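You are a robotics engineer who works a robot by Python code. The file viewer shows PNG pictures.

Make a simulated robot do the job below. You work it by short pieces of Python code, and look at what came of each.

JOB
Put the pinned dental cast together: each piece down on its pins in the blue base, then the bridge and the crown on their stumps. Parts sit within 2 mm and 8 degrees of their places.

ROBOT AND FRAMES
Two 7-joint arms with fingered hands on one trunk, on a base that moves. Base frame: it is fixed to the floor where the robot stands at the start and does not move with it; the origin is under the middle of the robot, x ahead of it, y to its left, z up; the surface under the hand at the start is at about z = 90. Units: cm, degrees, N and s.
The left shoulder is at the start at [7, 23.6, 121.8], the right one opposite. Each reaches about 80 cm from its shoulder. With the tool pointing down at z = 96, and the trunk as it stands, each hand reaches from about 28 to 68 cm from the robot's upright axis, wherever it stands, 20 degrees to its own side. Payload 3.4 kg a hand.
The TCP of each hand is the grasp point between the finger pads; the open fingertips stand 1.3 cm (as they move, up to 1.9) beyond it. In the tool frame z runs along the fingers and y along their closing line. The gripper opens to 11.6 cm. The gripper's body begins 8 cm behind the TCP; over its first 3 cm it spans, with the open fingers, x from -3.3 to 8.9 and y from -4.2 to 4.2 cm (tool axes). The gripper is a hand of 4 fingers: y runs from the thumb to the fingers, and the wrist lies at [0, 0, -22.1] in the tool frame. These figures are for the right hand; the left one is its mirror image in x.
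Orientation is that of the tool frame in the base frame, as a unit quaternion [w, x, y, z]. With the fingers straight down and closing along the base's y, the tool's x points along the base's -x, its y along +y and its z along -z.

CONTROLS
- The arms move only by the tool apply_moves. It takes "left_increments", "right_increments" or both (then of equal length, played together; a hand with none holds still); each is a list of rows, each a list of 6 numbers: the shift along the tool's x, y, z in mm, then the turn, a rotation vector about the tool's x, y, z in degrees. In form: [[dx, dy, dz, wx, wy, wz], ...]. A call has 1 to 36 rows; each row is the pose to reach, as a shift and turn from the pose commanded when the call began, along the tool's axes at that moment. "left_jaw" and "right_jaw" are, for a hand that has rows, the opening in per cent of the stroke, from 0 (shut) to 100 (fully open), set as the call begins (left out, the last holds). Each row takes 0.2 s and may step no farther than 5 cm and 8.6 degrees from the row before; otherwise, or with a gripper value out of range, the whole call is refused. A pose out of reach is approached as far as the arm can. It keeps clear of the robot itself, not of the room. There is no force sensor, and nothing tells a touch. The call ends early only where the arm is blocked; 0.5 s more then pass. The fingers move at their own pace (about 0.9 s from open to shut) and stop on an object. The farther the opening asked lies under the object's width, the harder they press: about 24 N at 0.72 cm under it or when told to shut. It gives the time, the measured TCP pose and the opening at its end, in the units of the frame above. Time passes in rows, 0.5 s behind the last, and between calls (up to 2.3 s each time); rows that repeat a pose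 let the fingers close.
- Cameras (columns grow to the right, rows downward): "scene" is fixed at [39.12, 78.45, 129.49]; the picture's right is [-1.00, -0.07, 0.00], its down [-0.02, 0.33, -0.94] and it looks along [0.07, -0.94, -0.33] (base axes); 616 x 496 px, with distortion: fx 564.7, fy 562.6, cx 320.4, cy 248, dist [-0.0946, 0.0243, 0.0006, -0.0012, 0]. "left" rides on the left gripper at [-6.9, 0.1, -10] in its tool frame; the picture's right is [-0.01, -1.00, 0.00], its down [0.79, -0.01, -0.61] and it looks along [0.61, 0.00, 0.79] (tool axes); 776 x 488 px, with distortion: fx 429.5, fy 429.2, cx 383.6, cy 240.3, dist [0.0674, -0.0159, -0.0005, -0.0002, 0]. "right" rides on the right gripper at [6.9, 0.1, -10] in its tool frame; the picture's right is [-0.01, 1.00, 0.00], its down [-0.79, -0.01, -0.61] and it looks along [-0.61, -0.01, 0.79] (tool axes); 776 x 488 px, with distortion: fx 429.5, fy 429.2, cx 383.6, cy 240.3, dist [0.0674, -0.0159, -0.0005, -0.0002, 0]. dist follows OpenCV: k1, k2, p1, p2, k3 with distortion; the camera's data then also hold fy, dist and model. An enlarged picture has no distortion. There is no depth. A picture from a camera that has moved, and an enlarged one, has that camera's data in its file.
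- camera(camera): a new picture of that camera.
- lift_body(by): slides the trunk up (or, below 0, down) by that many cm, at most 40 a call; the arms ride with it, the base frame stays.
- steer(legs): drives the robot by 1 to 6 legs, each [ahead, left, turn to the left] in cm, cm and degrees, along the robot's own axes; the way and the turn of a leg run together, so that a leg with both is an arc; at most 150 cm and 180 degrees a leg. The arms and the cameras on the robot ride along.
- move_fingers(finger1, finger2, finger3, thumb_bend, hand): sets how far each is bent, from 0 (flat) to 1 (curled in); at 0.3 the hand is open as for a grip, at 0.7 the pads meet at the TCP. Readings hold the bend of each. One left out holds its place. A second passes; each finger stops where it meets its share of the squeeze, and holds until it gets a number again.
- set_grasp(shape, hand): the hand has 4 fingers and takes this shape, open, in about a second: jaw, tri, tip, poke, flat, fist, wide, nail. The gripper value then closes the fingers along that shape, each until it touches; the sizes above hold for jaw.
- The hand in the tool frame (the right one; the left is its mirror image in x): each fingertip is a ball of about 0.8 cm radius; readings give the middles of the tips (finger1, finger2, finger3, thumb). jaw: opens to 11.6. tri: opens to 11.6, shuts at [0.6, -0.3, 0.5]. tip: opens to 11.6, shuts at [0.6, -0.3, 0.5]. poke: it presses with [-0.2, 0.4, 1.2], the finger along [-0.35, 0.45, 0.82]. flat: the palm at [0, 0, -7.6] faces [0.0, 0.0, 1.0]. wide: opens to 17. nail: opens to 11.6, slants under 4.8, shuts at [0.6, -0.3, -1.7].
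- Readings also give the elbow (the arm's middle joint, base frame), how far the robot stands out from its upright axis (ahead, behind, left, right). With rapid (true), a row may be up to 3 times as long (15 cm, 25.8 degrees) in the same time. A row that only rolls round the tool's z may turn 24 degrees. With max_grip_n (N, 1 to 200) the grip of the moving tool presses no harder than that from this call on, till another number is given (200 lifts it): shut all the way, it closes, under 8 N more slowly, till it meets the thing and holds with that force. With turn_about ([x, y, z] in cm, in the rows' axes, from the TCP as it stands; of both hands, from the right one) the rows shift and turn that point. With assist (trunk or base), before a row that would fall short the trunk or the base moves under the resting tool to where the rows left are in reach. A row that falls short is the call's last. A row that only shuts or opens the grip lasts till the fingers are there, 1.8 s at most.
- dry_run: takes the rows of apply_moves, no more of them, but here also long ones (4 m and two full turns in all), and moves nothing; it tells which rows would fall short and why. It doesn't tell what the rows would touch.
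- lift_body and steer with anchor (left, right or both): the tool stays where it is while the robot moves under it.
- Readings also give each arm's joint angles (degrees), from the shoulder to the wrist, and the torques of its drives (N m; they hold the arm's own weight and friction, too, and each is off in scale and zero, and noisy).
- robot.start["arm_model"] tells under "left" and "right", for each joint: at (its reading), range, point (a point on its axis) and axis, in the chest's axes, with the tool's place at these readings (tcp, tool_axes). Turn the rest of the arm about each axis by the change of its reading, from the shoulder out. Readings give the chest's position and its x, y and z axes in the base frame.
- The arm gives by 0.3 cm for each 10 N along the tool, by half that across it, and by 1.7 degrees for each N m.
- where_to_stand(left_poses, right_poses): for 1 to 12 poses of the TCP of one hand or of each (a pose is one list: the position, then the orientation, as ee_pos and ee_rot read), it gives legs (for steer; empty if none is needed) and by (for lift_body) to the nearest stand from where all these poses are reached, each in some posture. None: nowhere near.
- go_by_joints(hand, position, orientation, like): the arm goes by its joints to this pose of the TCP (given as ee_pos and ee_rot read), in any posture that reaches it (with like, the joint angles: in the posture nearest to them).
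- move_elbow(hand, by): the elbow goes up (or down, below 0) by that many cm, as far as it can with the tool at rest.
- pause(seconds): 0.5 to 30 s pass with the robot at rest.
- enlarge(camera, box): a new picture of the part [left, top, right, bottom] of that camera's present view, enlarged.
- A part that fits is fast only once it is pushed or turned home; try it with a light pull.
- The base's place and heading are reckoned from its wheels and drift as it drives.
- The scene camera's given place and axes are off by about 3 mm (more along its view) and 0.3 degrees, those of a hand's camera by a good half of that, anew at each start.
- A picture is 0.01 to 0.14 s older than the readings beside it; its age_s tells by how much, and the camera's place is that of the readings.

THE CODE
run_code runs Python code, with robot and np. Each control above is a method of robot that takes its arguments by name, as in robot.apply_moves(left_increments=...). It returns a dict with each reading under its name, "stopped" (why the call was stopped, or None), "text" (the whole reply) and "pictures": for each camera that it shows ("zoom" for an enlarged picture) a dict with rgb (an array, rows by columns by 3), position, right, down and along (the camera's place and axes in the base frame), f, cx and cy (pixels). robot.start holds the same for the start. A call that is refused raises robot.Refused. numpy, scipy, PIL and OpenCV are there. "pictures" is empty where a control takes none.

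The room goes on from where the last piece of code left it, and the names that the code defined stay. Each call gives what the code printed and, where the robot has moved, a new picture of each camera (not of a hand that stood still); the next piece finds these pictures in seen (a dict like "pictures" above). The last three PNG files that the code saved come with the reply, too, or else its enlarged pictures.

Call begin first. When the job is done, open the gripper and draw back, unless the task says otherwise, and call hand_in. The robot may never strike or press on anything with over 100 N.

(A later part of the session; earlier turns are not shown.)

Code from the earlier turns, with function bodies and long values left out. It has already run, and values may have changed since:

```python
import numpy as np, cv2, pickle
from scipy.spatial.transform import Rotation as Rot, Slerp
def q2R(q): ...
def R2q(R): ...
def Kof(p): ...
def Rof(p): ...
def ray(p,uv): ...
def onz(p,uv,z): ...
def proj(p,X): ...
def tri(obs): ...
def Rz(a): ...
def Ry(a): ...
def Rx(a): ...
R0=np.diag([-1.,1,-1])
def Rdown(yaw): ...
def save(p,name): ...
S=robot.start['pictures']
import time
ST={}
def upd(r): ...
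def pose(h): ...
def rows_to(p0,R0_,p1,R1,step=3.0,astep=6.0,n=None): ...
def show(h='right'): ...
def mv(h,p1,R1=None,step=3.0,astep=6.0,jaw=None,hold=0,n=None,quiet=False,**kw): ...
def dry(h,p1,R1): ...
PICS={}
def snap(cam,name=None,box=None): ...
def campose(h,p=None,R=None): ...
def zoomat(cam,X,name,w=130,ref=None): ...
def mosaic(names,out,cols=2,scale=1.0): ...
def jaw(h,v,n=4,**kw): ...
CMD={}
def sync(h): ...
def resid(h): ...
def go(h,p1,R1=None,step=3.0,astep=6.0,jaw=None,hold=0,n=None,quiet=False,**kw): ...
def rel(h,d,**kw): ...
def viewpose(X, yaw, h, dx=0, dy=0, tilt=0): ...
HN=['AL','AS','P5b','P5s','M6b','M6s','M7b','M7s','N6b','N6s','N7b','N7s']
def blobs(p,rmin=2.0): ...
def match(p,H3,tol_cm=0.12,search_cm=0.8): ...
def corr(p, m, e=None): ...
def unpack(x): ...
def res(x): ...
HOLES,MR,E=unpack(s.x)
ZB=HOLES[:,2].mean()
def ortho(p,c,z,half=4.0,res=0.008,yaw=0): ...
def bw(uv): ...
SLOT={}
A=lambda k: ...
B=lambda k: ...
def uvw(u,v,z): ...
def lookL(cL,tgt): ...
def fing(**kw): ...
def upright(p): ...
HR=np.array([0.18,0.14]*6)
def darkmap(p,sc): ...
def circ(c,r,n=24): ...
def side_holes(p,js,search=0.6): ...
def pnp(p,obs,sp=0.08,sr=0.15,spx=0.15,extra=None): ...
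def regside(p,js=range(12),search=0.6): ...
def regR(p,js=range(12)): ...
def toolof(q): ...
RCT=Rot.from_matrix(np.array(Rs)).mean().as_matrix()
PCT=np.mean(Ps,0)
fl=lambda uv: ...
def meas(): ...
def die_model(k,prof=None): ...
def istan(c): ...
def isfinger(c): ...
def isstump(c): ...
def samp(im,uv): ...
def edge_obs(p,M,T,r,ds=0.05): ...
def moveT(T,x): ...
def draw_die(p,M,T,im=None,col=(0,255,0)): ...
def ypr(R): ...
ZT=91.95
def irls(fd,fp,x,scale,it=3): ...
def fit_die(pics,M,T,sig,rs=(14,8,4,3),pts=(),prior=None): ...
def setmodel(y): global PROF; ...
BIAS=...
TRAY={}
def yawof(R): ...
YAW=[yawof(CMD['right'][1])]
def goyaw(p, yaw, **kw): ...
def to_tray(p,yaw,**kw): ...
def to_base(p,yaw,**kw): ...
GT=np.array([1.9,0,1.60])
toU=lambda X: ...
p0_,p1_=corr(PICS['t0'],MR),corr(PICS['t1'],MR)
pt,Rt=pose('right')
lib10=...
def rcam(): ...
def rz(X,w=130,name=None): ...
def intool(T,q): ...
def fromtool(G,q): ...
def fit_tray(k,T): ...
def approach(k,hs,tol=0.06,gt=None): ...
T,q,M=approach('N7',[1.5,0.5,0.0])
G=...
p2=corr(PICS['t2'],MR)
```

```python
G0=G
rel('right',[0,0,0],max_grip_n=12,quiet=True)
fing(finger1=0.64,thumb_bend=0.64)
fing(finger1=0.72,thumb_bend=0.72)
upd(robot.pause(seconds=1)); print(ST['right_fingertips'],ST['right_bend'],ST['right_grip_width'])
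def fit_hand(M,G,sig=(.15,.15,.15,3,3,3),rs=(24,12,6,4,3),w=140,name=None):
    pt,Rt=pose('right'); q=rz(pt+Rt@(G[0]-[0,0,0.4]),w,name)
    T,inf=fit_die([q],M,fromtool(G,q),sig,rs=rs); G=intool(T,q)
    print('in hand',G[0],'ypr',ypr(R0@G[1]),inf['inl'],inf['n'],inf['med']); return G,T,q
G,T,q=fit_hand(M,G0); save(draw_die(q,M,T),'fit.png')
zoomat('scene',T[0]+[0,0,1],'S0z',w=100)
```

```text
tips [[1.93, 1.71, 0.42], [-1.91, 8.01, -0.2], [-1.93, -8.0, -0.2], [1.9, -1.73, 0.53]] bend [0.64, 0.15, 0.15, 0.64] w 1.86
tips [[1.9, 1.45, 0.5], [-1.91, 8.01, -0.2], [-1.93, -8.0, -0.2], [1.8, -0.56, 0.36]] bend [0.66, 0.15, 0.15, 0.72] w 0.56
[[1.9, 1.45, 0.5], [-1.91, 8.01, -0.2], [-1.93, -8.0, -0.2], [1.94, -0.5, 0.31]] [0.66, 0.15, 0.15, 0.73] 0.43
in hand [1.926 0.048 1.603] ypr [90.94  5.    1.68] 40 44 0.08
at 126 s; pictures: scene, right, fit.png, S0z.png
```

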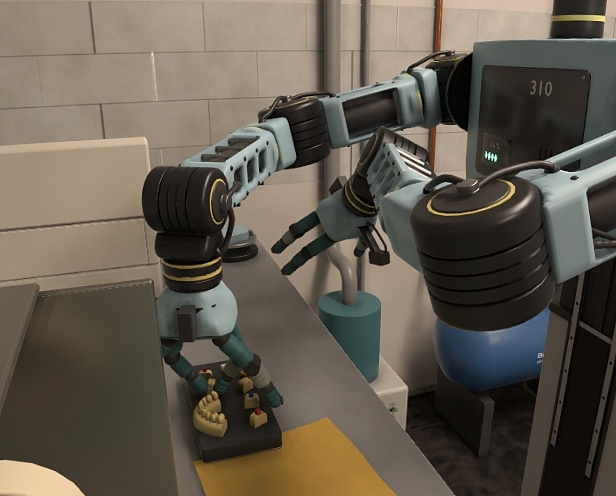

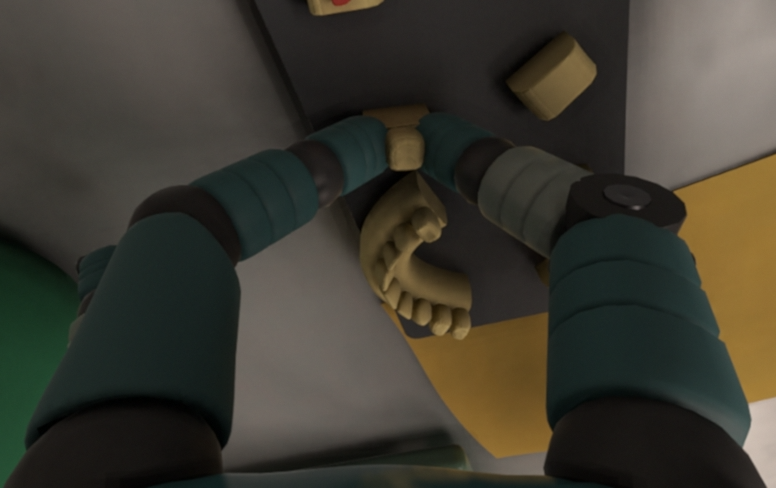

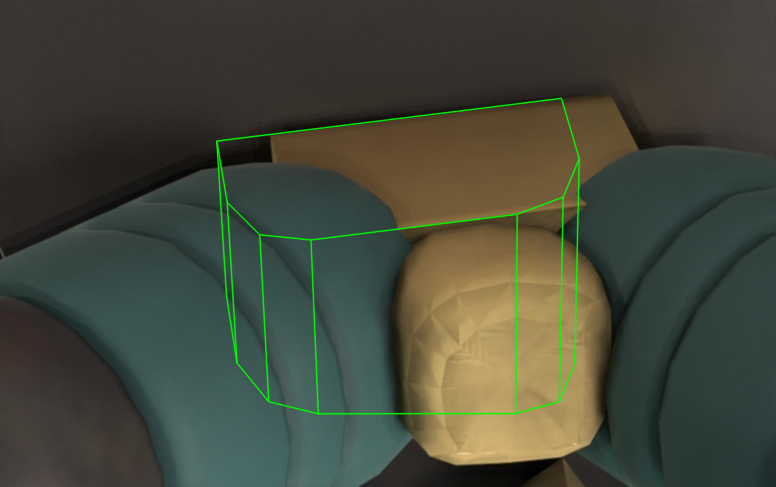

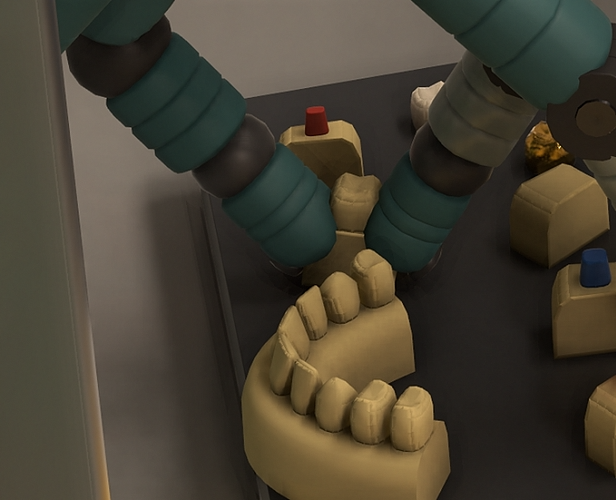

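```python
fing(finger1=0.66,thumb_bend=0.68)
fing(finger1=0.64,thumb_bend=0.64)
fing(finger1=0.615,thumb_bend=0.615)
G,T,q=fit_hand(M,(G0[0]+[0,0.2,0],G0[1]),sig=(.3,.3,.2,2,2,2),rs=(50,24,12,6,4,3),w=150); save(draw_die(q,M,T),'fit.png'); print(T[0])
zoomat('scene',T[0]+[0,0,1],'S0z',w=100)
```

```text
tips [[1.9, 1.68, 0.47], [-1.91, 8.01, -0.2], [-1.93, -8.0, -0.2], [1.86, -0.94, 0.35]] bend [0.65, 0.15, 0.15, 0.68] w 1.08
tips [[1.9, 1.68, 0.47], [-1.91, 8.01, -0.2], [-1.93, -8.0, -0.2], [1.96, -1.62, 0.35]] bend [0.65, 0.15, 0.15, 0.64] w 1.72
tips [[1.95, 2.13, 0.52], [-1.91, 8.01, -0.2], [-1.93, -8.0, -0.2], [1.88, -2.05, 0.38]] bend [0.61, 0.15, 0.15, 0.6] w 2.73
in hand [1.938 0.07  1.639] ypr [89.81  0.77  0.22] 96 134 0.44
[56.369 24.636 91.908]
at 129 s; pictures: scene, right, fit.png, S0z.png
```

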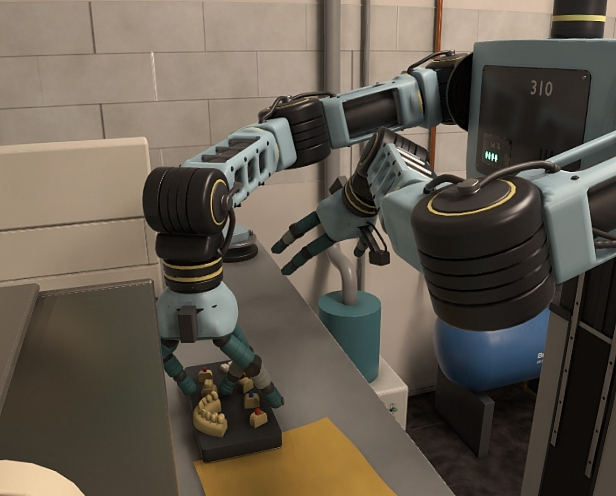

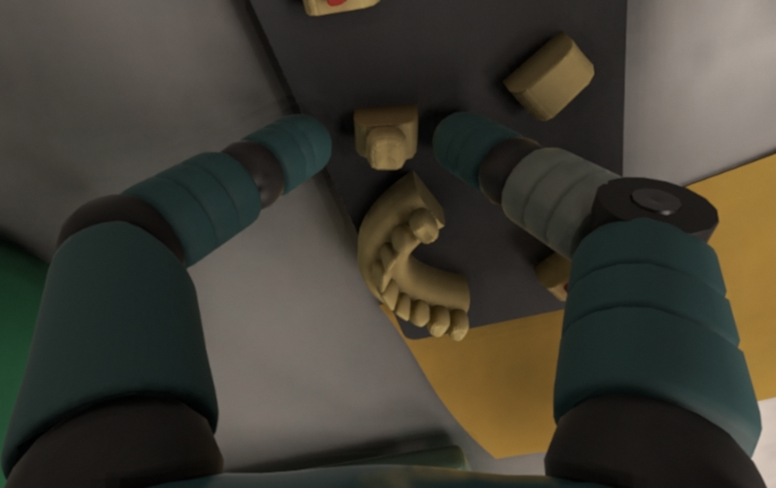

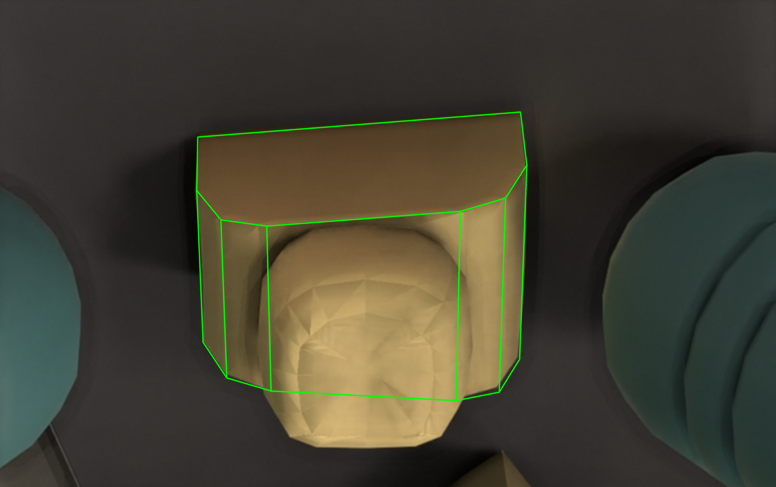

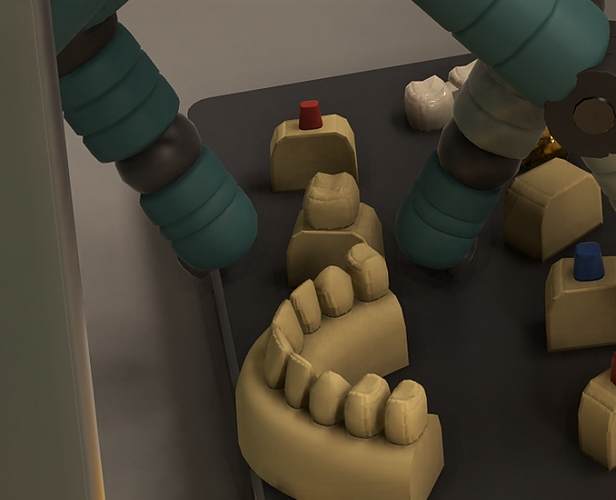

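```python
TRAY['N7']=(T[0]*[1,1,0]+[0,0,ZT],ypr(T[1])[0])
GT=np.array([1.9,0,1.54])
T,q,M=approach('N7',[0.0],tol=0.05); G=intool(T,q); print(G[0])
ims=[]
for b in (0.64,0.652,0.664,0.676):
    fing(finger1=b,thumb_bend=b); G,T,q=fit_hand(M,G); ims.append(draw_die(q,M,T))
mosaic(ims,'m.png')
```

```text
h 0.0 err [-0.07 -0.04 -0.11] dyaw -0.2 die [56.37 24.64 91.9 ] 102 138 0.43
h 0.0 err [-0.    0.01 -0.05] dyaw -0.2 die [56.49 24.58 91.87] 100 137 0.44
[1.893 0.    1.592]
tips [[1.89, 1.66, 0.44], [-1.91, 8.01, -0.2], [-1.93, -8.0, -0.2], [1.94, -1.58, 0.38]] bend [0.64, 0.15, 0.15, 0.64] w 1.86
in hand [ 1.884 -0.013  1.567] ypr [89.64  0.4   0.21] 91 116 0.33
tips [[1.88, 1.47, 0.54], [-1.91, 8.01, -0.2], [-1.93, -8.0, -0.2], [1.94, -1.58, 0.38]] bend [0.65, 0.15, 0.15, 0.64] w 1.62
in hand [ 1.878 -0.017  1.587] ypr [89.52  0.09  0.25] 82 100 0.34
tips [[1.97, 1.39, 0.44], [-1.91, 8.01, -0.2], [-1.93, -8.0, -0.2], [1.98, -1.46, 0.54]] bend [0.66, 0.15, 0.15, 0.66] w 1.28
in hand [1.884 0.042 1.614] ypr [89.6   0.15  0.15] 81 86 0.2
tips [[1.88, 1.55, 0.46], [-1.91, 8.01, -0.2], [-1.93, -8.0, -0.2], [1.87, -1.2, 0.45]] bend [0.65, 0.15, 0.15, 0.68] w 1.19
in hand [1.883 0.12  1.622] ypr [89.55  0.37  0.17] 79 83 0.12
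at 134 s; pictures: scene, right, m.png
```

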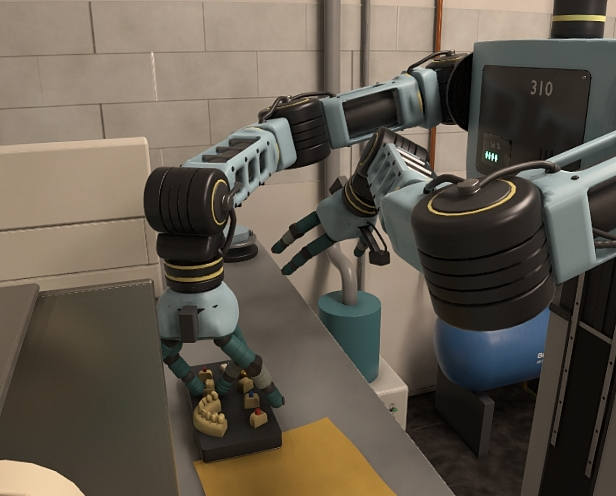

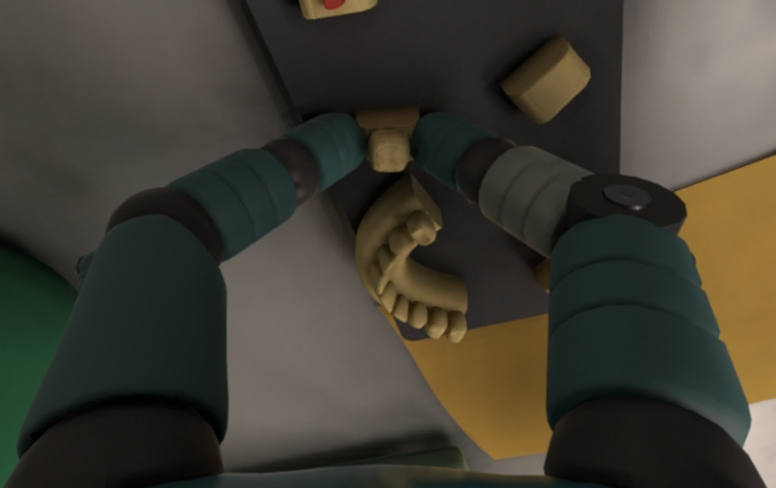

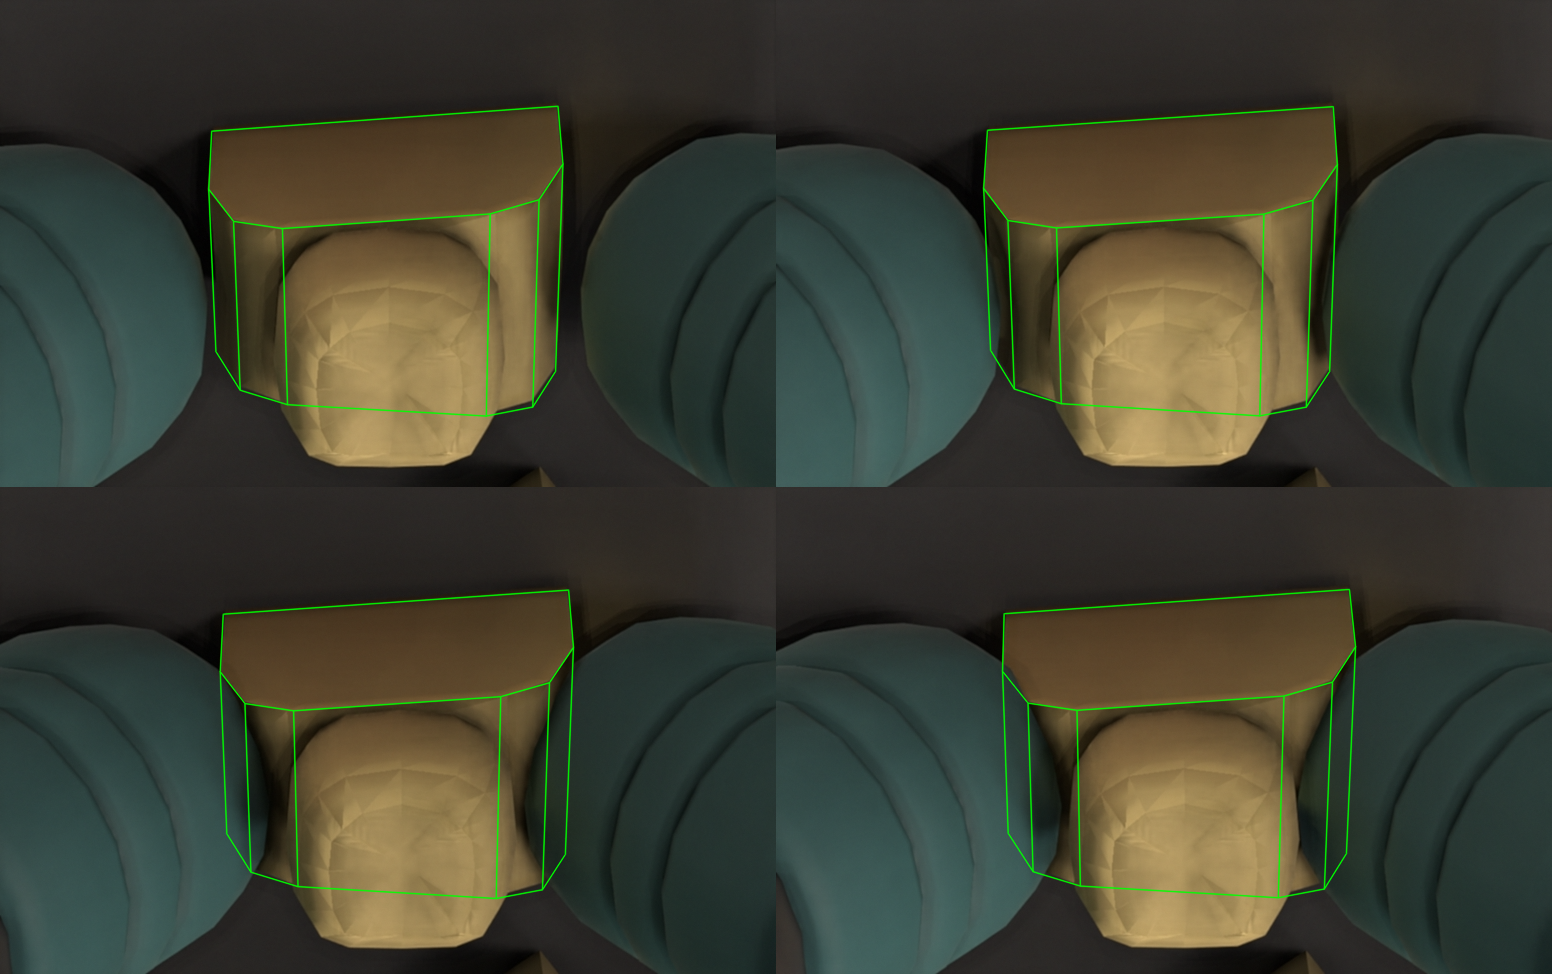

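```python
Rt=CMD['right'][1]
rel('right',Rt@[0,-0.05,0]+[0,0,0.4],step=0.15,quiet=True); G,T,q=fit_hand(M,G); print(T[0])
rel('right',[0,0,1.0],step=0.25,quiet=True); G,T,q=fit_hand(M,G); print(T[0])
rel('right',[0,0,2.0],step=0.5,quiet=True); G,T,q=fit_hand(M,G); print(T[0])
save(draw_die(q,M,T),'fit.png')
zoomat('scene',T[0]+[0,0,-1],'S0z',w=100)
```

```text
in hand [1.882 0.13  1.715] ypr [89.54  1.07  0.44] 82 87 0.09
[56.273 24.605 92.263]
in hand [1.91  0.149 1.742] ypr [89.56  0.5   1.81] 75 76 0.11
[56.34  24.638 93.245]
in hand [1.907 0.152 1.752] ypr [89.67  0.31  1.82] 75 75 0.08
[56.005 24.551 95.179]
at 137 s; pictures: scene, right, fit.png, S0z.png
```

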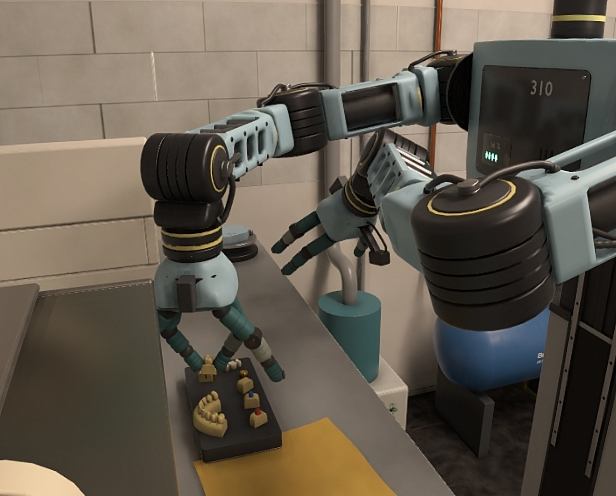

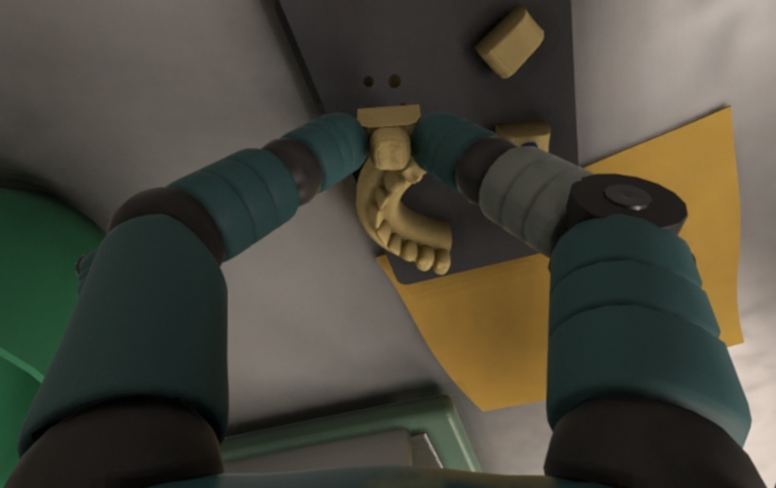

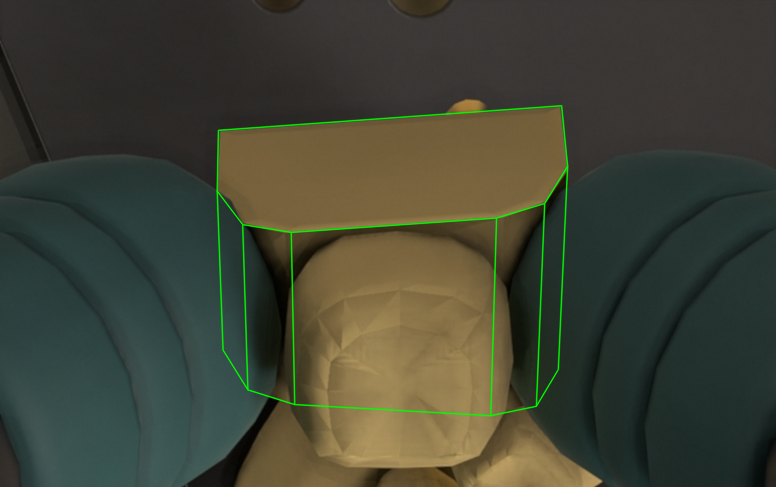

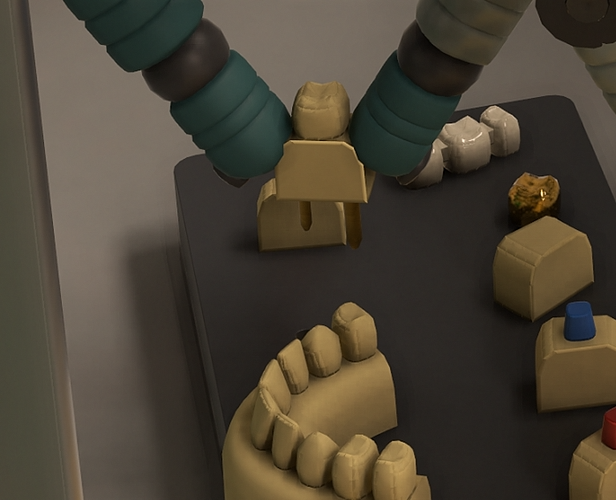

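```python
qq=rz([56.4,24.6,ZT],130); b=blobs(qq); print(b)
P=onz(corr(seen['right'],MR),np.array([(368.5,81.5),(394.5,81)]),ZT); print('spacing',np.linalg.norm(P[0]-P[1]))
k='N7'; Gs={k:G}
def place_pose(k,G,h):
    Rd=Rz(SLOT[k]['a']); Rt=Rd@G[1].T; return SLOT[k]['c']+[0,0,h]-Rt@G[0],Rt
p,R=place_pose(k,G,3.2); print(p,yawof(R))
to_base(p+[0,0,0.4],198.1,step=2.0)
G,T,q=fit_hand(M,G)
qR=regR(snap('right','R0z',[384-190,0,384+190,239])); print(qR['e'],qR['rms'],qR['nh'])
f=snap('left'); LBOX=[proj(f,[66.6,-29,96.8])[0]-65,proj(f,[66.6,-29,96.8])[1]-41]; LBOX+=[LBOX[0]+130,LBOX[1]+82]
z=snap('left','L0z',LBOX); save(upright(z),'L0z.png')
zoomat('scene',[66.6,-29,96.8],'S0z',w=100)
```

```text
[[382.305 372.754  10.549   4.823]
 [535.609 357.934  43.908  14.113]
 [329.696 223.681  65.081  64.649]
 [485.706 221.565  80.978  71.706]]
spacing 0.8884000751393442
[ 66.892 -31.331 100.222] -161.60345196391276
right cmd [ 66.892 -31.331 100.622] ypr [-161.9    0.     0. ] res [-0.06 -0.03 -0.1 ] [ 0.13 -0.1  -0.15] w 1.08 J [71.3, 92.0, -74.1, 89.4, -89.4, 86.9, -87.6]
in hand [1.905 0.152 1.82 ] ypr [89.58  0.8   0.61] 68 78 0.18
[ 0.026  0.072  0.029 -0.023  0.016  0.172] 0.9535518197485188 8
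at 148 s; pictures: scene, right, R0z.png, L0z.png, S0z.png
```

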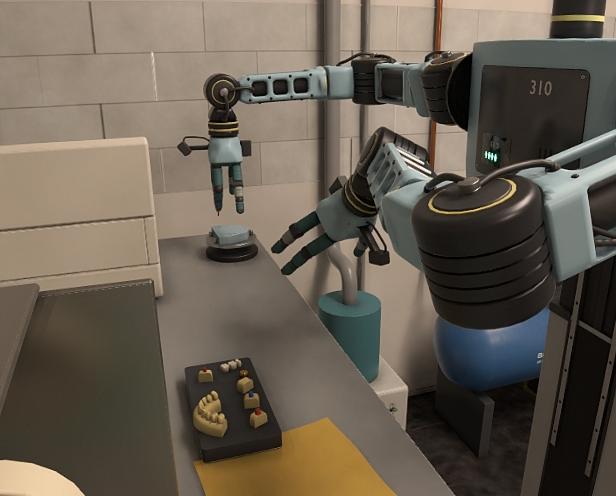

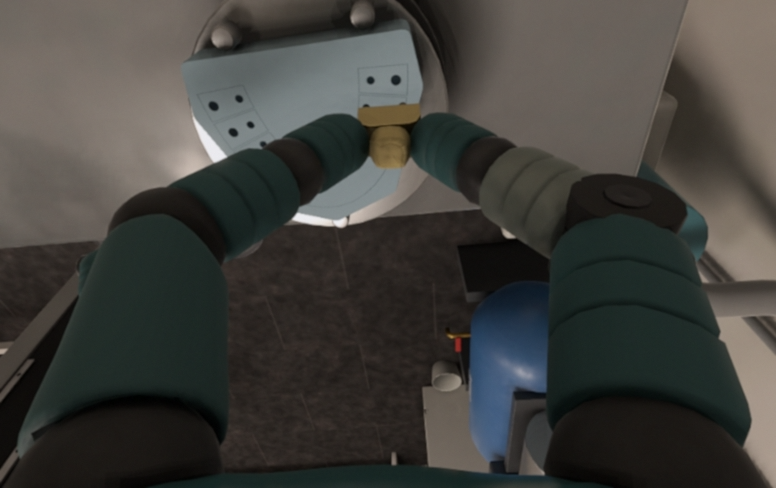

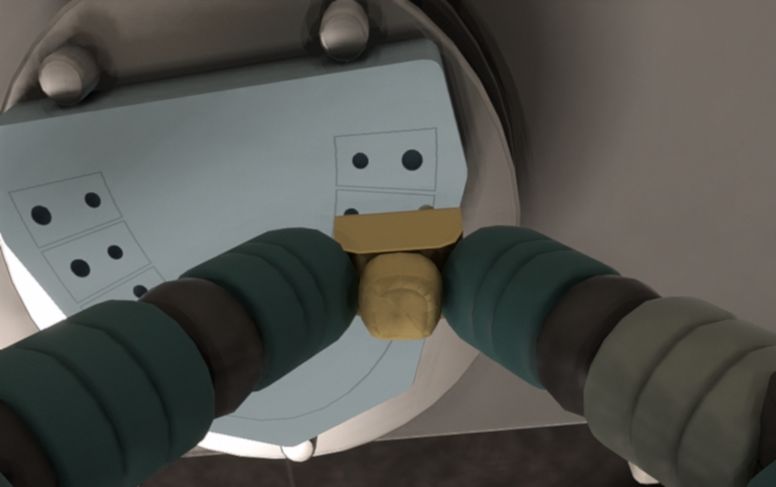

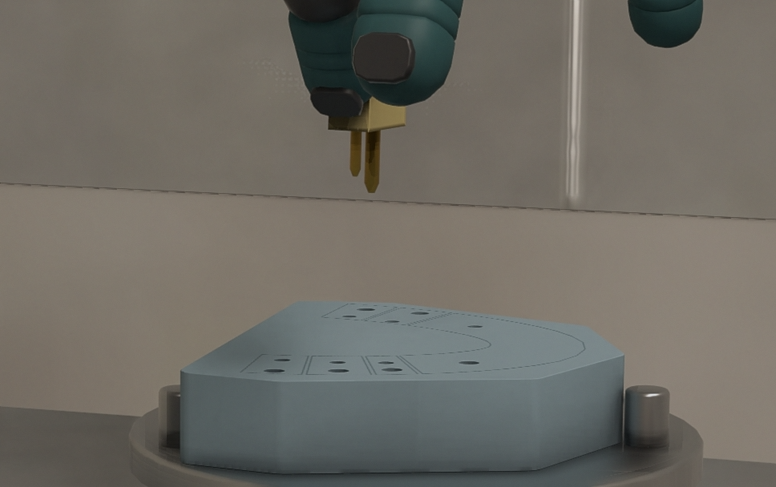

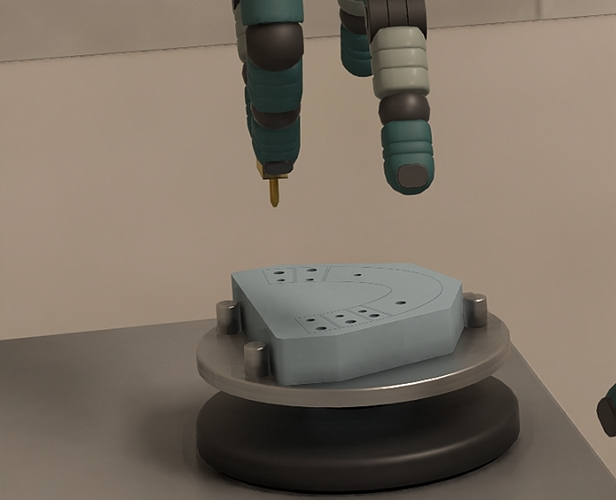

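```python
lib11=r'''
def regR(p,js=range(12),corrected=False):
    q=p if corrected else corr(p,MR); js=list(js); Bl=blobs(q); uv=proj(q,HOLES[js]); sc=q['f']/((HOLES[js]-q['position'])@Rof(q)[:,2])
    cand=[]
    for i,j in enumerate(js):
        (x,y),(a,b),an=cv2.fitEllipse(proj(q,circ(HOLES[j],HR[j])).astype(np.float32)); a,b=max(a,b),min(a,b)
        for bl in Bl:
            if np.linalg.norm(bl[:2]-uv[i])<0.45*sc[i] and abs(bl[2]/a-1)<0.07 and abs(bl[3]/b-1)<0.07: cand.append((j,bl,(bl[:2]-uv[i])/sc[i]))
    if not cand: raise RuntimeError('no holes')
    D=np.array([c[2] for c in cand]); cnt=[(np.linalg.norm(D-d,axis=1)<0.07).sum()-0.1*np.linalg.norm(d) for d in D]; d0=D[int(np.argmax(cnt))]
    o={c[0]:c[1] for c in cand if np.linalg.norm(c[2]-d0)<0.09}
    for _ in range(3):
        r=pnp(q,o); e={j:np.linalg.norm(proj(r,HOLES[j])-o[j][:2]) for j in o}; w=max(e,key=e.get)
        if e[w]<0.5 or len(o)<=3: break
        o.pop(w)
    r['js']=[HN[j] for j in o]; return r
def isbrass(c):
    c=np.asarray(c,float); r,g,b=c[...,0],c[...,1],c[...,2]
    return (r>1.6*b)&(g>1.3*b)&(r>25)&(r>=g)
PINL=[1.2,0.9]
def pins(k,T):
    sp=SLOT[k]['sp']; L=np.array([[sp/2,0,0],[sp/2,0,-PINL[0]],[-sp/2,0,0],[-sp/2,0,-PINL[1]]]); return L@T[1].T+T[0]
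def crop(p,X,half,scale=4,flip=False,marks=(),lines=()):
    c=proj(p,np.array(X,float)); A_=np.array([[scale,0,half*scale-c[0]*scale],[0,scale,half*scale-c[1]*scale]],float)
    if flip: A_=np.array([[-scale,0,half*scale+c[0]*scale],[0,-scale,half*scale+c[1]*scale]],float)
    im=cv2.warpAffine(p['rgb'],A_,(int(2*half*scale),)*2,flags=cv2.INTER_CUBIC)
    tr=lambda P:(np.atleast_2d(proj(p,np.array(P,float)))@A_[:,:2].T+A_[:,2])
    for P in lines: cv2.polylines(im,[np.round(tr(P)*16).astype(np.int32)],False,(255,0,255),1,cv2.LINE_AA,4)
    for P in marks:
        for u in tr(P): cv2.drawMarker(im,(int(round(u[0])),int(round(u[1]))),(0,255,0),cv2.MARKER_CROSS,9,1)
    return im
'''
open('lib11.py','w').write(lib11); exec(lib11)
qR=regR(PICS['R0z']); print(qR['e'],qR['rms'],qR['js'])
qL=regside(PICS['L0z']); qS=regside(PICS['S0z']); print(qL['e'],qL['rms'],qL['nh'],qS['e'],qS['rms'],qS['nh'])
T=fromtool(G,qR); P=pins(k,T); print(T[0],ypr(T[1]),P)
ln=[P[:2],P[2:],circ(HOLES[10],.18,25),circ(HOLES[11],.14,25)]
mosaic([crop(qL,T[0]-[0,0,1.7],125,3,True,lines=ln),crop(qS,T[0]-[0,0,1.7],75,5,lines=ln)],'m.png')
```

```text
[0.019 0.046 0.02  0.07  0.004 0.154] 0.04993895754114585 ['M6b', 'M6s', 'M7b', 'M7s', 'N7b', 'N7s']
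[-0.268 -0.156  0.248 -0.004  0.131  0.207] 0.06206984025007491 9 [-0.117  0.166 -0.091  0.022 -0.207  0.2  ] 0.1229255159049583 12
[ 68.652 -31.081  98.725] [-72.52   0.86   0.85] [[ 68.784 -31.502  98.718]
 [ 68.796 -31.479  97.518]
 [ 68.52  -30.661  98.731]
 [ 68.528 -30.644  97.831]]
at 148 s; pictures: m.png
```

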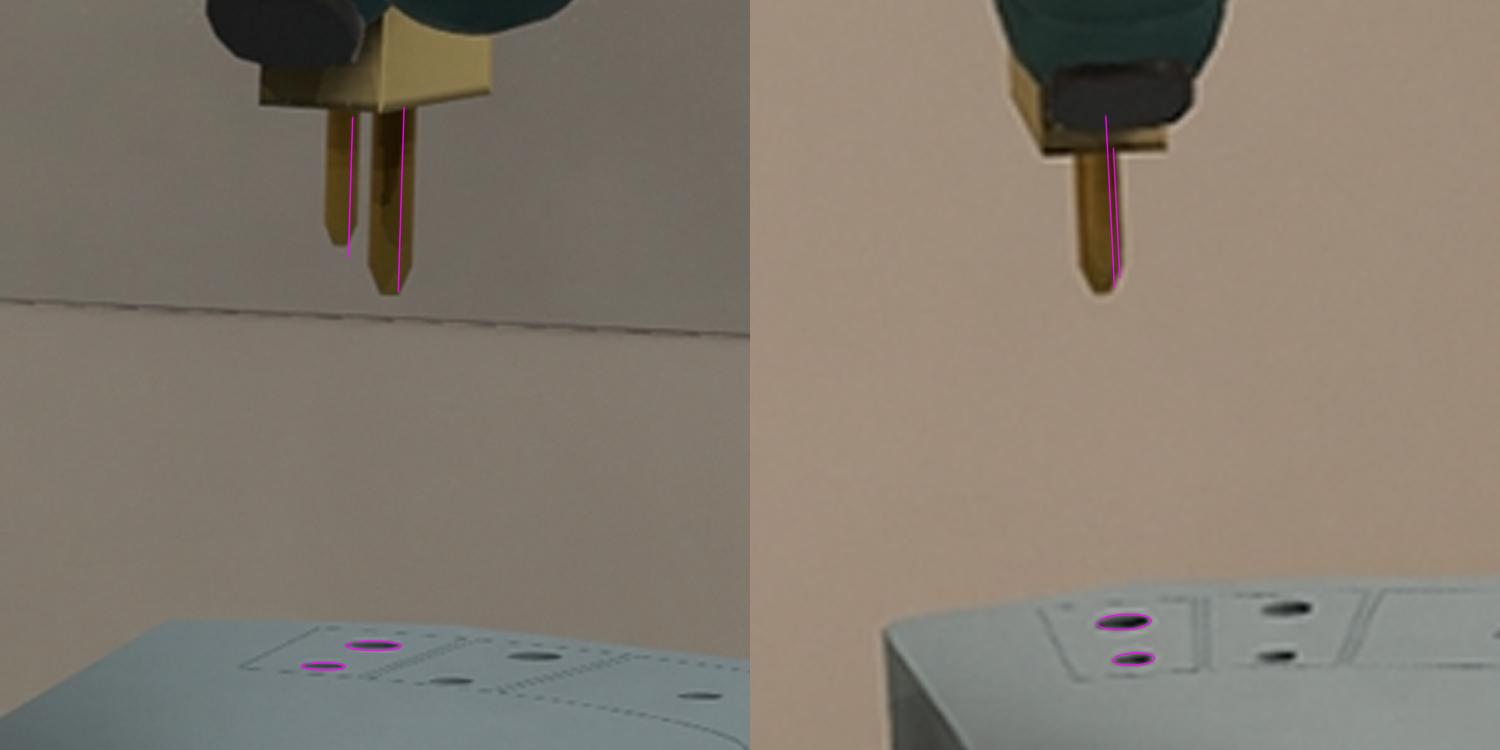

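```python
lib12=r'''
PINL=[1.2,0.8]; PINR=[0.13,0.095]
def pin_local(k):
    sp=SLOT[k]['sp']; return [np.array([sp/2,0,0]),np.array([-sp/2,0,0])]
def pin_obs(p,k,T,rcm):
    if 'flt' not in p: p['flt']=cv2.GaussianBlur(p['rgb'].astype(np.float32),(0,0),0.6)
    t,R=T; out=[]; sc=p['f']/np.linalg.norm(t-p['position']); r=max(2,rcm*sc); H,W=p['rgb'].shape[:2]
    for c,L,rad in zip(pin_local(k),SLOT[k].get('L',PINL),PINR):
        v=R.T@(t+R@c-p['position']); side=np.cross(v,[0,0,1]); side/=np.linalg.norm(side); C=[]
        for s in np.arange(0.15,L-0.2,0.04):
            for sg in(-1,1): C.append((c+[0,0,-s]+sg*rad*side,sg*side,0.6))
        for o in(-0.015,0,0.015): C.append((c+[0,0,-L-0.008]+o*side,np.array([0,0,-1.]),1.5))
        for X,n3,w in C:
            Xw=t+R@X
            if Xw[2]<ZB+0.06: continue
            uv=proj(p,Xw); nn=proj(p,Xw+R@n3*0.05)-uv; nn/=np.linalg.norm(nn)
            if not(r+5<uv[0]<W-r-5 and r+5<uv[1]<H-r-5): continue
            d=np.arange(-r-3,r+3.01,0.25); P=samp(p['flt'],uv[None]+d[:,None]*nn)
            br=isbrass(P); bad=isfinger(P); G=np.r_[0,0,np.linalg.norm(P[4:]-P[:-4],axis=1),0,0]; best=None
            for j in range(10,len(d)-10):
                if G[j]>=G[j-1] and G[j]>G[j+1] and G[j]>5 and br[j-8] and not br[j+8] and not br[j+10] and not bad[j+10]:
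                    s_=G[j]*np.exp(-d[j]**2/(2*r*r))
                    if best is None or s_>best[0]:
                        ww=np.maximum(G[j-6:j+7]-0.4*G[j],0); best=(s_,(ww*d[j-6:j+7]).sum()/ww.sum())
            if best: out.append((X,uv+best[1]*nn,nn,w))
    return out
def fit_all(q,sides,k,M,T0,sig=(.1,.1,.1,2,2,2),rs=((16,.12),(8,.08),(4,.05),(3,.04))):
    sig=np.r_[sig,1.0,0.01]; x=np.zeros(8); cen=np.array([0,0,0.4])
    for r,rcm in rs:
        T=moveT(T0,x[:6]); O=[];Os=[]
        o=edge_obs(q,M,T,r) if q is not None else []
        if o: O.append((q,)+tuple(np.array([a[i] for a in o]) for i in range(4)))
        for p in sides:
            o=pin_obs(p,k,T,rcm)
            if o: Os.append((p,)+tuple(np.array([a[i] for a in o]) for i in range(4)))
        def f(x):
            t,R=moveT(T0,x[:6])
            out=[(((proj(p,((X-cen)*(1+x[7])+cen)@R.T+t)-uv)*nn).sum(1)+(BIAS+x[6])*(w==1))*w/max(1.5,r/3) for p,X,uv,nn,w in O]
            out+=[((proj(p,X@R.T+t)-uv)*nn).sum(1)*w/max(0.35,rcm*10) for p,X,uv,nn,w in Os]
            return np.concatenate(out+[np.zeros(0)])
        s=irls(f,lambda x:x/sig,x,sig); x=s.x
    rr=f(x); sd=np.sqrt(np.diag(np.linalg.inv(s.jac.T@s.jac)))
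    return moveT(T0,x[:6]),dict(n=[len(o[1]) for o in O+Os],inl=int((abs(rr)<1).sum()),nuis=x[6:].round(3),sd=sd[:6])
def pins(k,T):
    L=SLOT[k].get('L',PINL); a,b=pin_local(k); return np.array([a,a-[0,0,L[0]],b,b-[0,0,L[1]]])@T[1].T+T[0]
def holes_of(k): 
    return [HN.index(n) for n in ((k+'b',k+'s') if k!='A' else('AL','AS'))]
def pin_err(k,T):
    P=pins(k,T); out=[]
    for i,j in enumerate(holes_of(k)):
        a,b=P[2*i],P[2*i+1]; s=np.clip((a[2]-ZB)/(a[2]-b[2]),0,1); out.append(np.r_[(a+s*(b-a)-HOLES[j])[:2],b[2]-ZB])
    return np.array(out)
'''
open('lib12.py','w').write(lib12); exec(lib12)
z=rz(fromtool(G,corr(PICS['R0z'],MR))[0]+[0,0,.4],140)
def same_pose(z,qR):
    q=dict(z); q.pop('flt',None)
    for kk in('position','right','down','along'): q[kk]=qR[kk]
    return q
q=same_pose(z,qR)
t0=time.time()
for sides in([qL],[qS],[qL,qS]):
    T2,inf=fit_all(q,sides,k,M,T); G2=intool(T2,q); print(T2[0],ypr(T2[1]),inf,G2[0],'\n',pin_err(k,T2))
print(time.time()-t0)
P=pins(k,T2); ln=[P[:2],P[2:],circ(HOLES[10],.18,25),circ(HOLES[11],.14,25)]
mosaic([crop(qL,T[0]-[0,0,.5],60,4,True,lines=ln),crop(qS,T[0]-[0,0,.5],40,6,lines=ln),draw_die(q,M,T2)[:480,150:630]],'m.png',cols=3)
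```

```text
[ 68.675 -31.053  98.745] [-72.97   4.29   1.84] {'n': [44, 71], 'inl': 75, 'nuis': array([-1.139, -0.006]), 'sd': array([0.003, 0.003, 0.005, 0.364, 0.277, 0.209])} [1.936 0.133 1.8  ] 
 [[-0.021 -0.058  2.304]
 [-0.008 -0.087  2.769]]
[ 68.716 -31.059  98.88 ] [-72.54   0.83   1.  ] {'n': [83, 44], 'inl': 105, 'nuis': array([-0.695, -0.01 ]), 'sd': array([0.004, 0.004, 0.013, 0.393, 0.213, 0.198])} [1.973 0.151 1.664] 
 [[ 0.028 -0.138  2.463]
 [ 0.032 -0.143  2.876]]
[ 68.704 -31.067  98.842] [-72.36   0.5    1.9 ] {'n': [70, 68, 46], 'inl': 154, 'nuis': array([-0.514, -0.008]), 'sd': array([0.003, 0.003, 0.01 , 0.306, 0.21 , 0.149])} [1.96  0.155 1.702] 
 [[ 0.038 -0.146  2.428]
 [ 0.032 -0.152  2.835]]
2.2596354484558105
at 148 s; pictures: m.png
```

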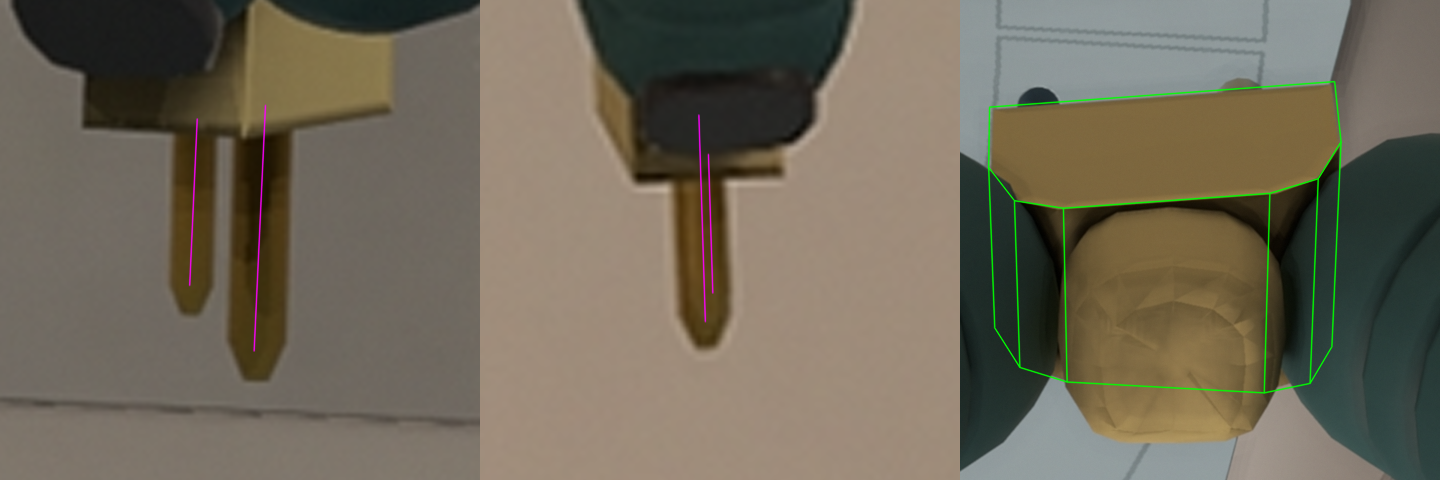

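```python
PINL[:]=[1.3,0.9]
T2,inf=fit_all(q,[qL,qS],k,M,T); G2=intool(T2,q); print(T2[0],ypr(T2[1]),inf,G2[0],'\n',pin_err(k,T2))
def overlay(q,qL,qS,k,M,T,name='m.png'):
    P=pins(k,T); ja,jb=holes_of(k); ln=[P[:2],P[2:],circ(HOLES[ja],.18,25)[list(range(25))+[0]],circ(HOLES[jb],.14,25)[list(range(25))+[0]]]
    fp=np.c_[SLOT[k]['fp'],np.zeros(len(SLOT[k]['fp']))]@T[1].T+T[0]; ln.append(np.r_[fp,fp[:1]])
    c=T[0]*[1,1,0]+[0,0,max(T[0][2]-0.7,ZB+0.5)]
    ims=[crop(qL,c,80,3,True,lines=ln)]
    if qS is not None: ims.append(crop(qS,c,48,5,lines=ln))
    im=draw_die(q,M,T)
    for l in ln[2:4]: cv2.polylines(im,[np.round(proj(q,l)*16).astype(np.int32)],False,(255,0,255),1,cv2.LINE_AA,4)
    ims.append(im[:480,150:630]); mosaic(ims,name,cols=3)
overlay(q,qL,qS,k,M,T2)
```

```text
[ 68.696 -31.066  98.807] [-72.45   0.88   2.33] {'n': [71, 82, 56], 'inl': 163, 'nuis': array([-1.637, -0.001]), 'sd': array([0.002, 0.002, 0.002, 0.167, 0.14 , 0.135])} [1.952 0.152 1.737] 
 [[ 0.038 -0.133  2.29 ]
 [ 0.032 -0.141  2.703]]
at 148 s; pictures: m.png
```

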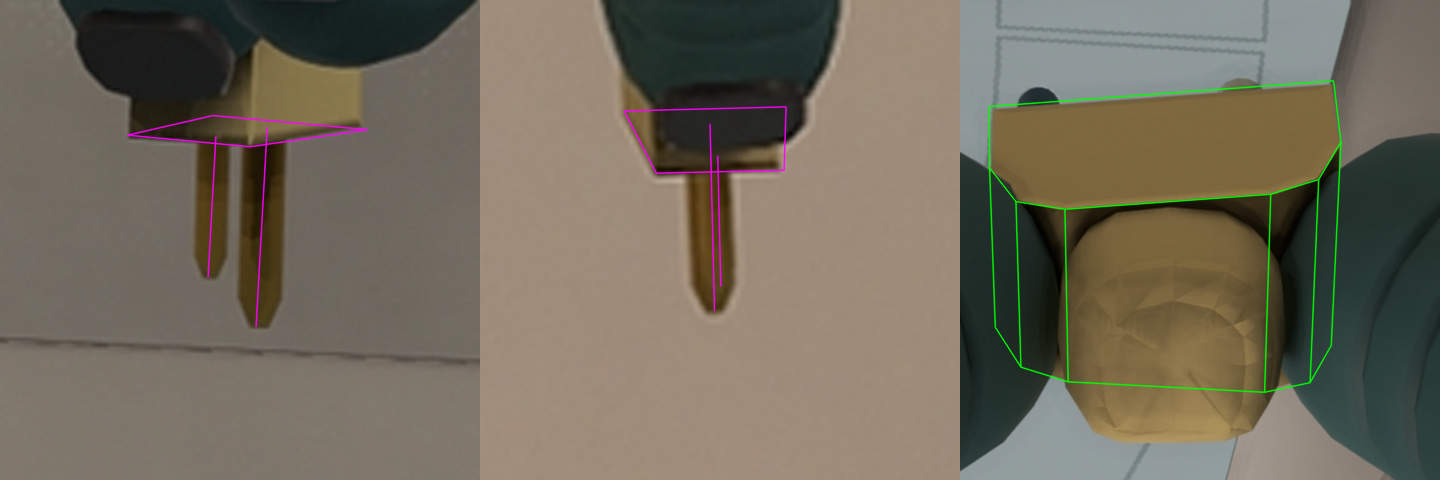

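```python
for sides in ([qL],[qS],[qL,qS]):
    T3,inf=fit_all(None,sides,k,M,T2); print(T3[0],ypr(T3[1]),inf)
for p in (qL,qS):
    o=pin_obs(p,k,T2,0.06)
    for sgn in (1,-1):
        X=np.array([a[0] for a in o if a[3]<1 and a[0][0]*sgn>0]); U=np.array([a[1] for a in o if a[3]<1 and a[0][0]*sgn>0]); N=np.array([a[2] for a in o if a[3]<1 and a[0][0]*sgn>0])
        if len(X)<6: continue
        A_=np.c_[np.ones(len(U)),U[:,1]-U[:,1].mean(),np.sign(N[:,0])]; c_=np.linalg.lstsq(A_,U[:,0],rcond=None)[0]
        v=proj(p,T2[0]-[0,0,1])-proj(p,T2[0]); print(sgn,len(U),'slope',np.degrees(c_[1]).round(2),'world vertical',np.degrees(v[0]/v[1]).round(2),'radius',c_[2]/(p['f']/np.linalg.norm(T2[0]-p['position'])),np.std(A_@c_-U[:,0]))
```

```text
[ 68.666 -31.009  98.815] [-72.15   0.73   0.88] {'n': [82], 'inl': 81, 'nuis': array([0., 0.]), 'sd': array([0.063, 0.076, 0.012, 0.259, 0.453, 0.27 ])}
[ 68.714 -31.05   98.805] [-72.17   0.99   1.33] {'n': [63], 'inl': 55, 'nuis': array([0., 0.]), 'sd': array([0.027, 0.093, 0.037, 1.886, 0.967, 0.563])}
[ 68.723 -31.08   98.804] [-72.13   0.87   0.98] {'n': [82, 59], 'inl': 128, 'nuis': array([0., 0.]), 'sd': array([0.007, 0.008, 0.002, 0.248, 0.41 , 0.243])}
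1 48 slope -1.61 world vertical -0.67 radius 0.13844572698760071 0.07618288029788049
-1 28 slope -1.43 world vertical -0.67 radius 0.1034210689126876 0.026477238155871132
1 38 slope 2.84 world vertical 3.75 radius 0.1498397835660975 0.04291914884904926
-1 15 slope 2.9 world vertical 3.75 radius 0.13681503722940278 0.028864752794599595
at 148 s; pictures: none, as the robot has not moved
```

```python
lib13=r'''
PINR[:]=[0.14,0.10]
def fit_all(q,sides,k,M,T0,sig=(.1,.1,.1,2,2,2),rs=((16,.12),(8,.08),(4,.05),(3,.04))):
    sig=np.r_[sig,1.0,0.006,0.04,0.02]; x=np.zeros(10)
    for r,rcm in rs:
        T=moveT(T0,x[:6]); O=[];Os=[]
        o=edge_obs(q,M,T,r+2) if q is not None else []
        if o: O.append((q,)+tuple(np.array([a[i] for a in o]) for i in range(4)))
        for p in sides:
            o=pin_obs(p,k,T,rcm)
            if o: Os.append((p,)+tuple(np.array([a[i] for a in o]) for i in range(4)))
        def f(x):
            t,R=moveT(T0,x[:6])
            out=[(((proj(p,(X*(1+x[[7,9,8]]))@R.T+t)-uv)*nn).sum(1)+(BIAS+x[6])*(w==1))*w/max(3.0,r/2) for p,X,uv,nn,w in O]
            out+=[((proj(p,X@R.T+t)-uv)*nn).sum(1)*w/max(0.35,rcm*8) for p,X,uv,nn,w in Os]
            return np.concatenate(out+[np.zeros(0)])
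        s=irls(f,lambda x:x/sig,x,sig); x=s.x
    rr=f(x); sd=np.sqrt(np.diag(np.linalg.inv(s.jac.T@s.jac)))
    return moveT(T0,x[:6]),dict(n=[len(o[1]) for o in O+Os],inl=int((abs(rr)<1).sum()),nuis=x[6:].round(3),sd=sd[:6])
SBOX=[180,190,280,271]
FREE=list(range(12))
def look(k,M,G,sig=(.08,.08,.08,2,2,2),scene=True,js=None):
    js=FREE if js is None else js
    qR=regR(snap('right',None,[384-190,0,384+190,239]),js)
    T=fromtool(G,qR); q=same_pose(rz(fromtool(G,rcam())[0]+[0,0,.4],140),qR)
    qL=regside(snap('left',None,LBOX),js); sides=[qL]; qS=None
    if scene: qS=regside(snap('scene',None,SBOX),js); sides.append(qS)
    T,inf=fit_all(q,sides,k,M,T,sig); G=intool(T,q); e=pin_err(k,T); a=ypr(Rz(-SLOT[k]['a'])@T[1])
    print('h %.2f'%(T[0][2]-ZB),'long',e[0].round(3),'short',e[1].round(3),'ypr',a,'G',G[0].round(2),'n',inf['n'],inf['inl'],'holes',qR['nh'],[s['nh'] for s in sides],'rms',round(qR['rms'],2),[round(s['rms'],2) for s in sides])
    return dict(T=T,G=G,q=q,qL=qL,qS=qS,e=e,a=a,inf=inf)
def correct(k,o,h,gain=1.0,rot=True,step=0.3,about=0.0):
    # bring the point 'about' cm under the die's middle onto the slot's axis, the die's underside h over the base
    T=o['T']; pt,Rt=toolof(o['q']); dR=Rz(SLOT[k]['a'])@T[1].T if rot else np.eye(3)
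    X=T[0]-T[1][:,2]*about; goal=SLOT[k]['c']+[0,0,h-about]
    d=goal-X; d[:2]*=gain
    dp=d+(dR-np.eye(3))@(pt-X)
    go('right',CMD['right'][0]+dp,dR@CMD['right'][1],step=step,astep=1.0,hold=1,quiet=True)
'''
open('lib13.py','w').write(lib13); exec(lib13)
o=look(k,M,G2); print(o['inf'])
correct(k,o,2.0,about=1.1); o=look(k,M,o['G'])
for it in range(4):
    correct(k,o,1.6,about=1.1,rot=np.abs(o['a']).max()>0.6); o=look(k,M,o['G'])
    if np.abs(o['e'][:,:2]).max()<0.04: break
overlay(o['q'],o['qL'],o['qS'],k,M,o['T'])
```

```text
h 3.59 long [ 0.029 -0.144  2.289] short [ 0.026 -0.15   2.7  ] ypr [-0.21  0.72  1.04] G [1.97 0.16 1.74] n [55, 82, 57] 189 holes 6 [9, 12] rms 0.05 [0.06, 0.12]
{'n': [55, 82, 57], 'inl': 189, 'nuis': array([-1.185, -0.002,  0.02 , -0.022]), 'sd': array([0.003, 0.003, 0.002, 0.181, 0.278, 0.175])}
h 2.01 long [ 0.066 -0.032  0.707] short [ 0.062 -0.032  1.104] ypr [ 0.18 -0.18  0.25] G [1.96 0.16 1.74] n [78, 81, 53] 206 holes 5 [9, 12] rms 0.05 [0.15, 0.11]
h 1.65 long [ 0.079 -0.028  0.346] short [ 0.075 -0.03   0.748] ypr [0.24 0.1  0.17] G [1.96 0.15 1.74] n [66, 81, 56] 195 holes 3 [9, 12] rms 0.02 [0.11, 0.13]
h 1.51 long [ 0.01  -0.048  0.217] short [ 0.004 -0.044  0.604] ypr [ 0.1  -0.81  0.38] G [1.94 0.16 1.73] n [81, 81, 55] 204 holes 3 [7, 12] rms 0.03 [0.12, 0.18]
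h 1.59 long [-0.06  -0.038  0.301] short [-0.066 -0.029  0.677] ypr [ 0.18 -1.56 -0.01] G [1.95 0.17 1.76] n [76, 81, 57] 202 holes 5 [9, 12] rms 0.08 [0.35, 0.13]
h 1.66 long [-0.013  0.069  0.345] short [-0.004  0.059  0.771] ypr [-0.19  1.73 -0.43] G [1.97 0.16 1.73] n [80, 82, 64] 211 holes 4 [9, 12] rms 0.05 [0.08, 0.11]
at 152 s; pictures: scene, right, m.png
```

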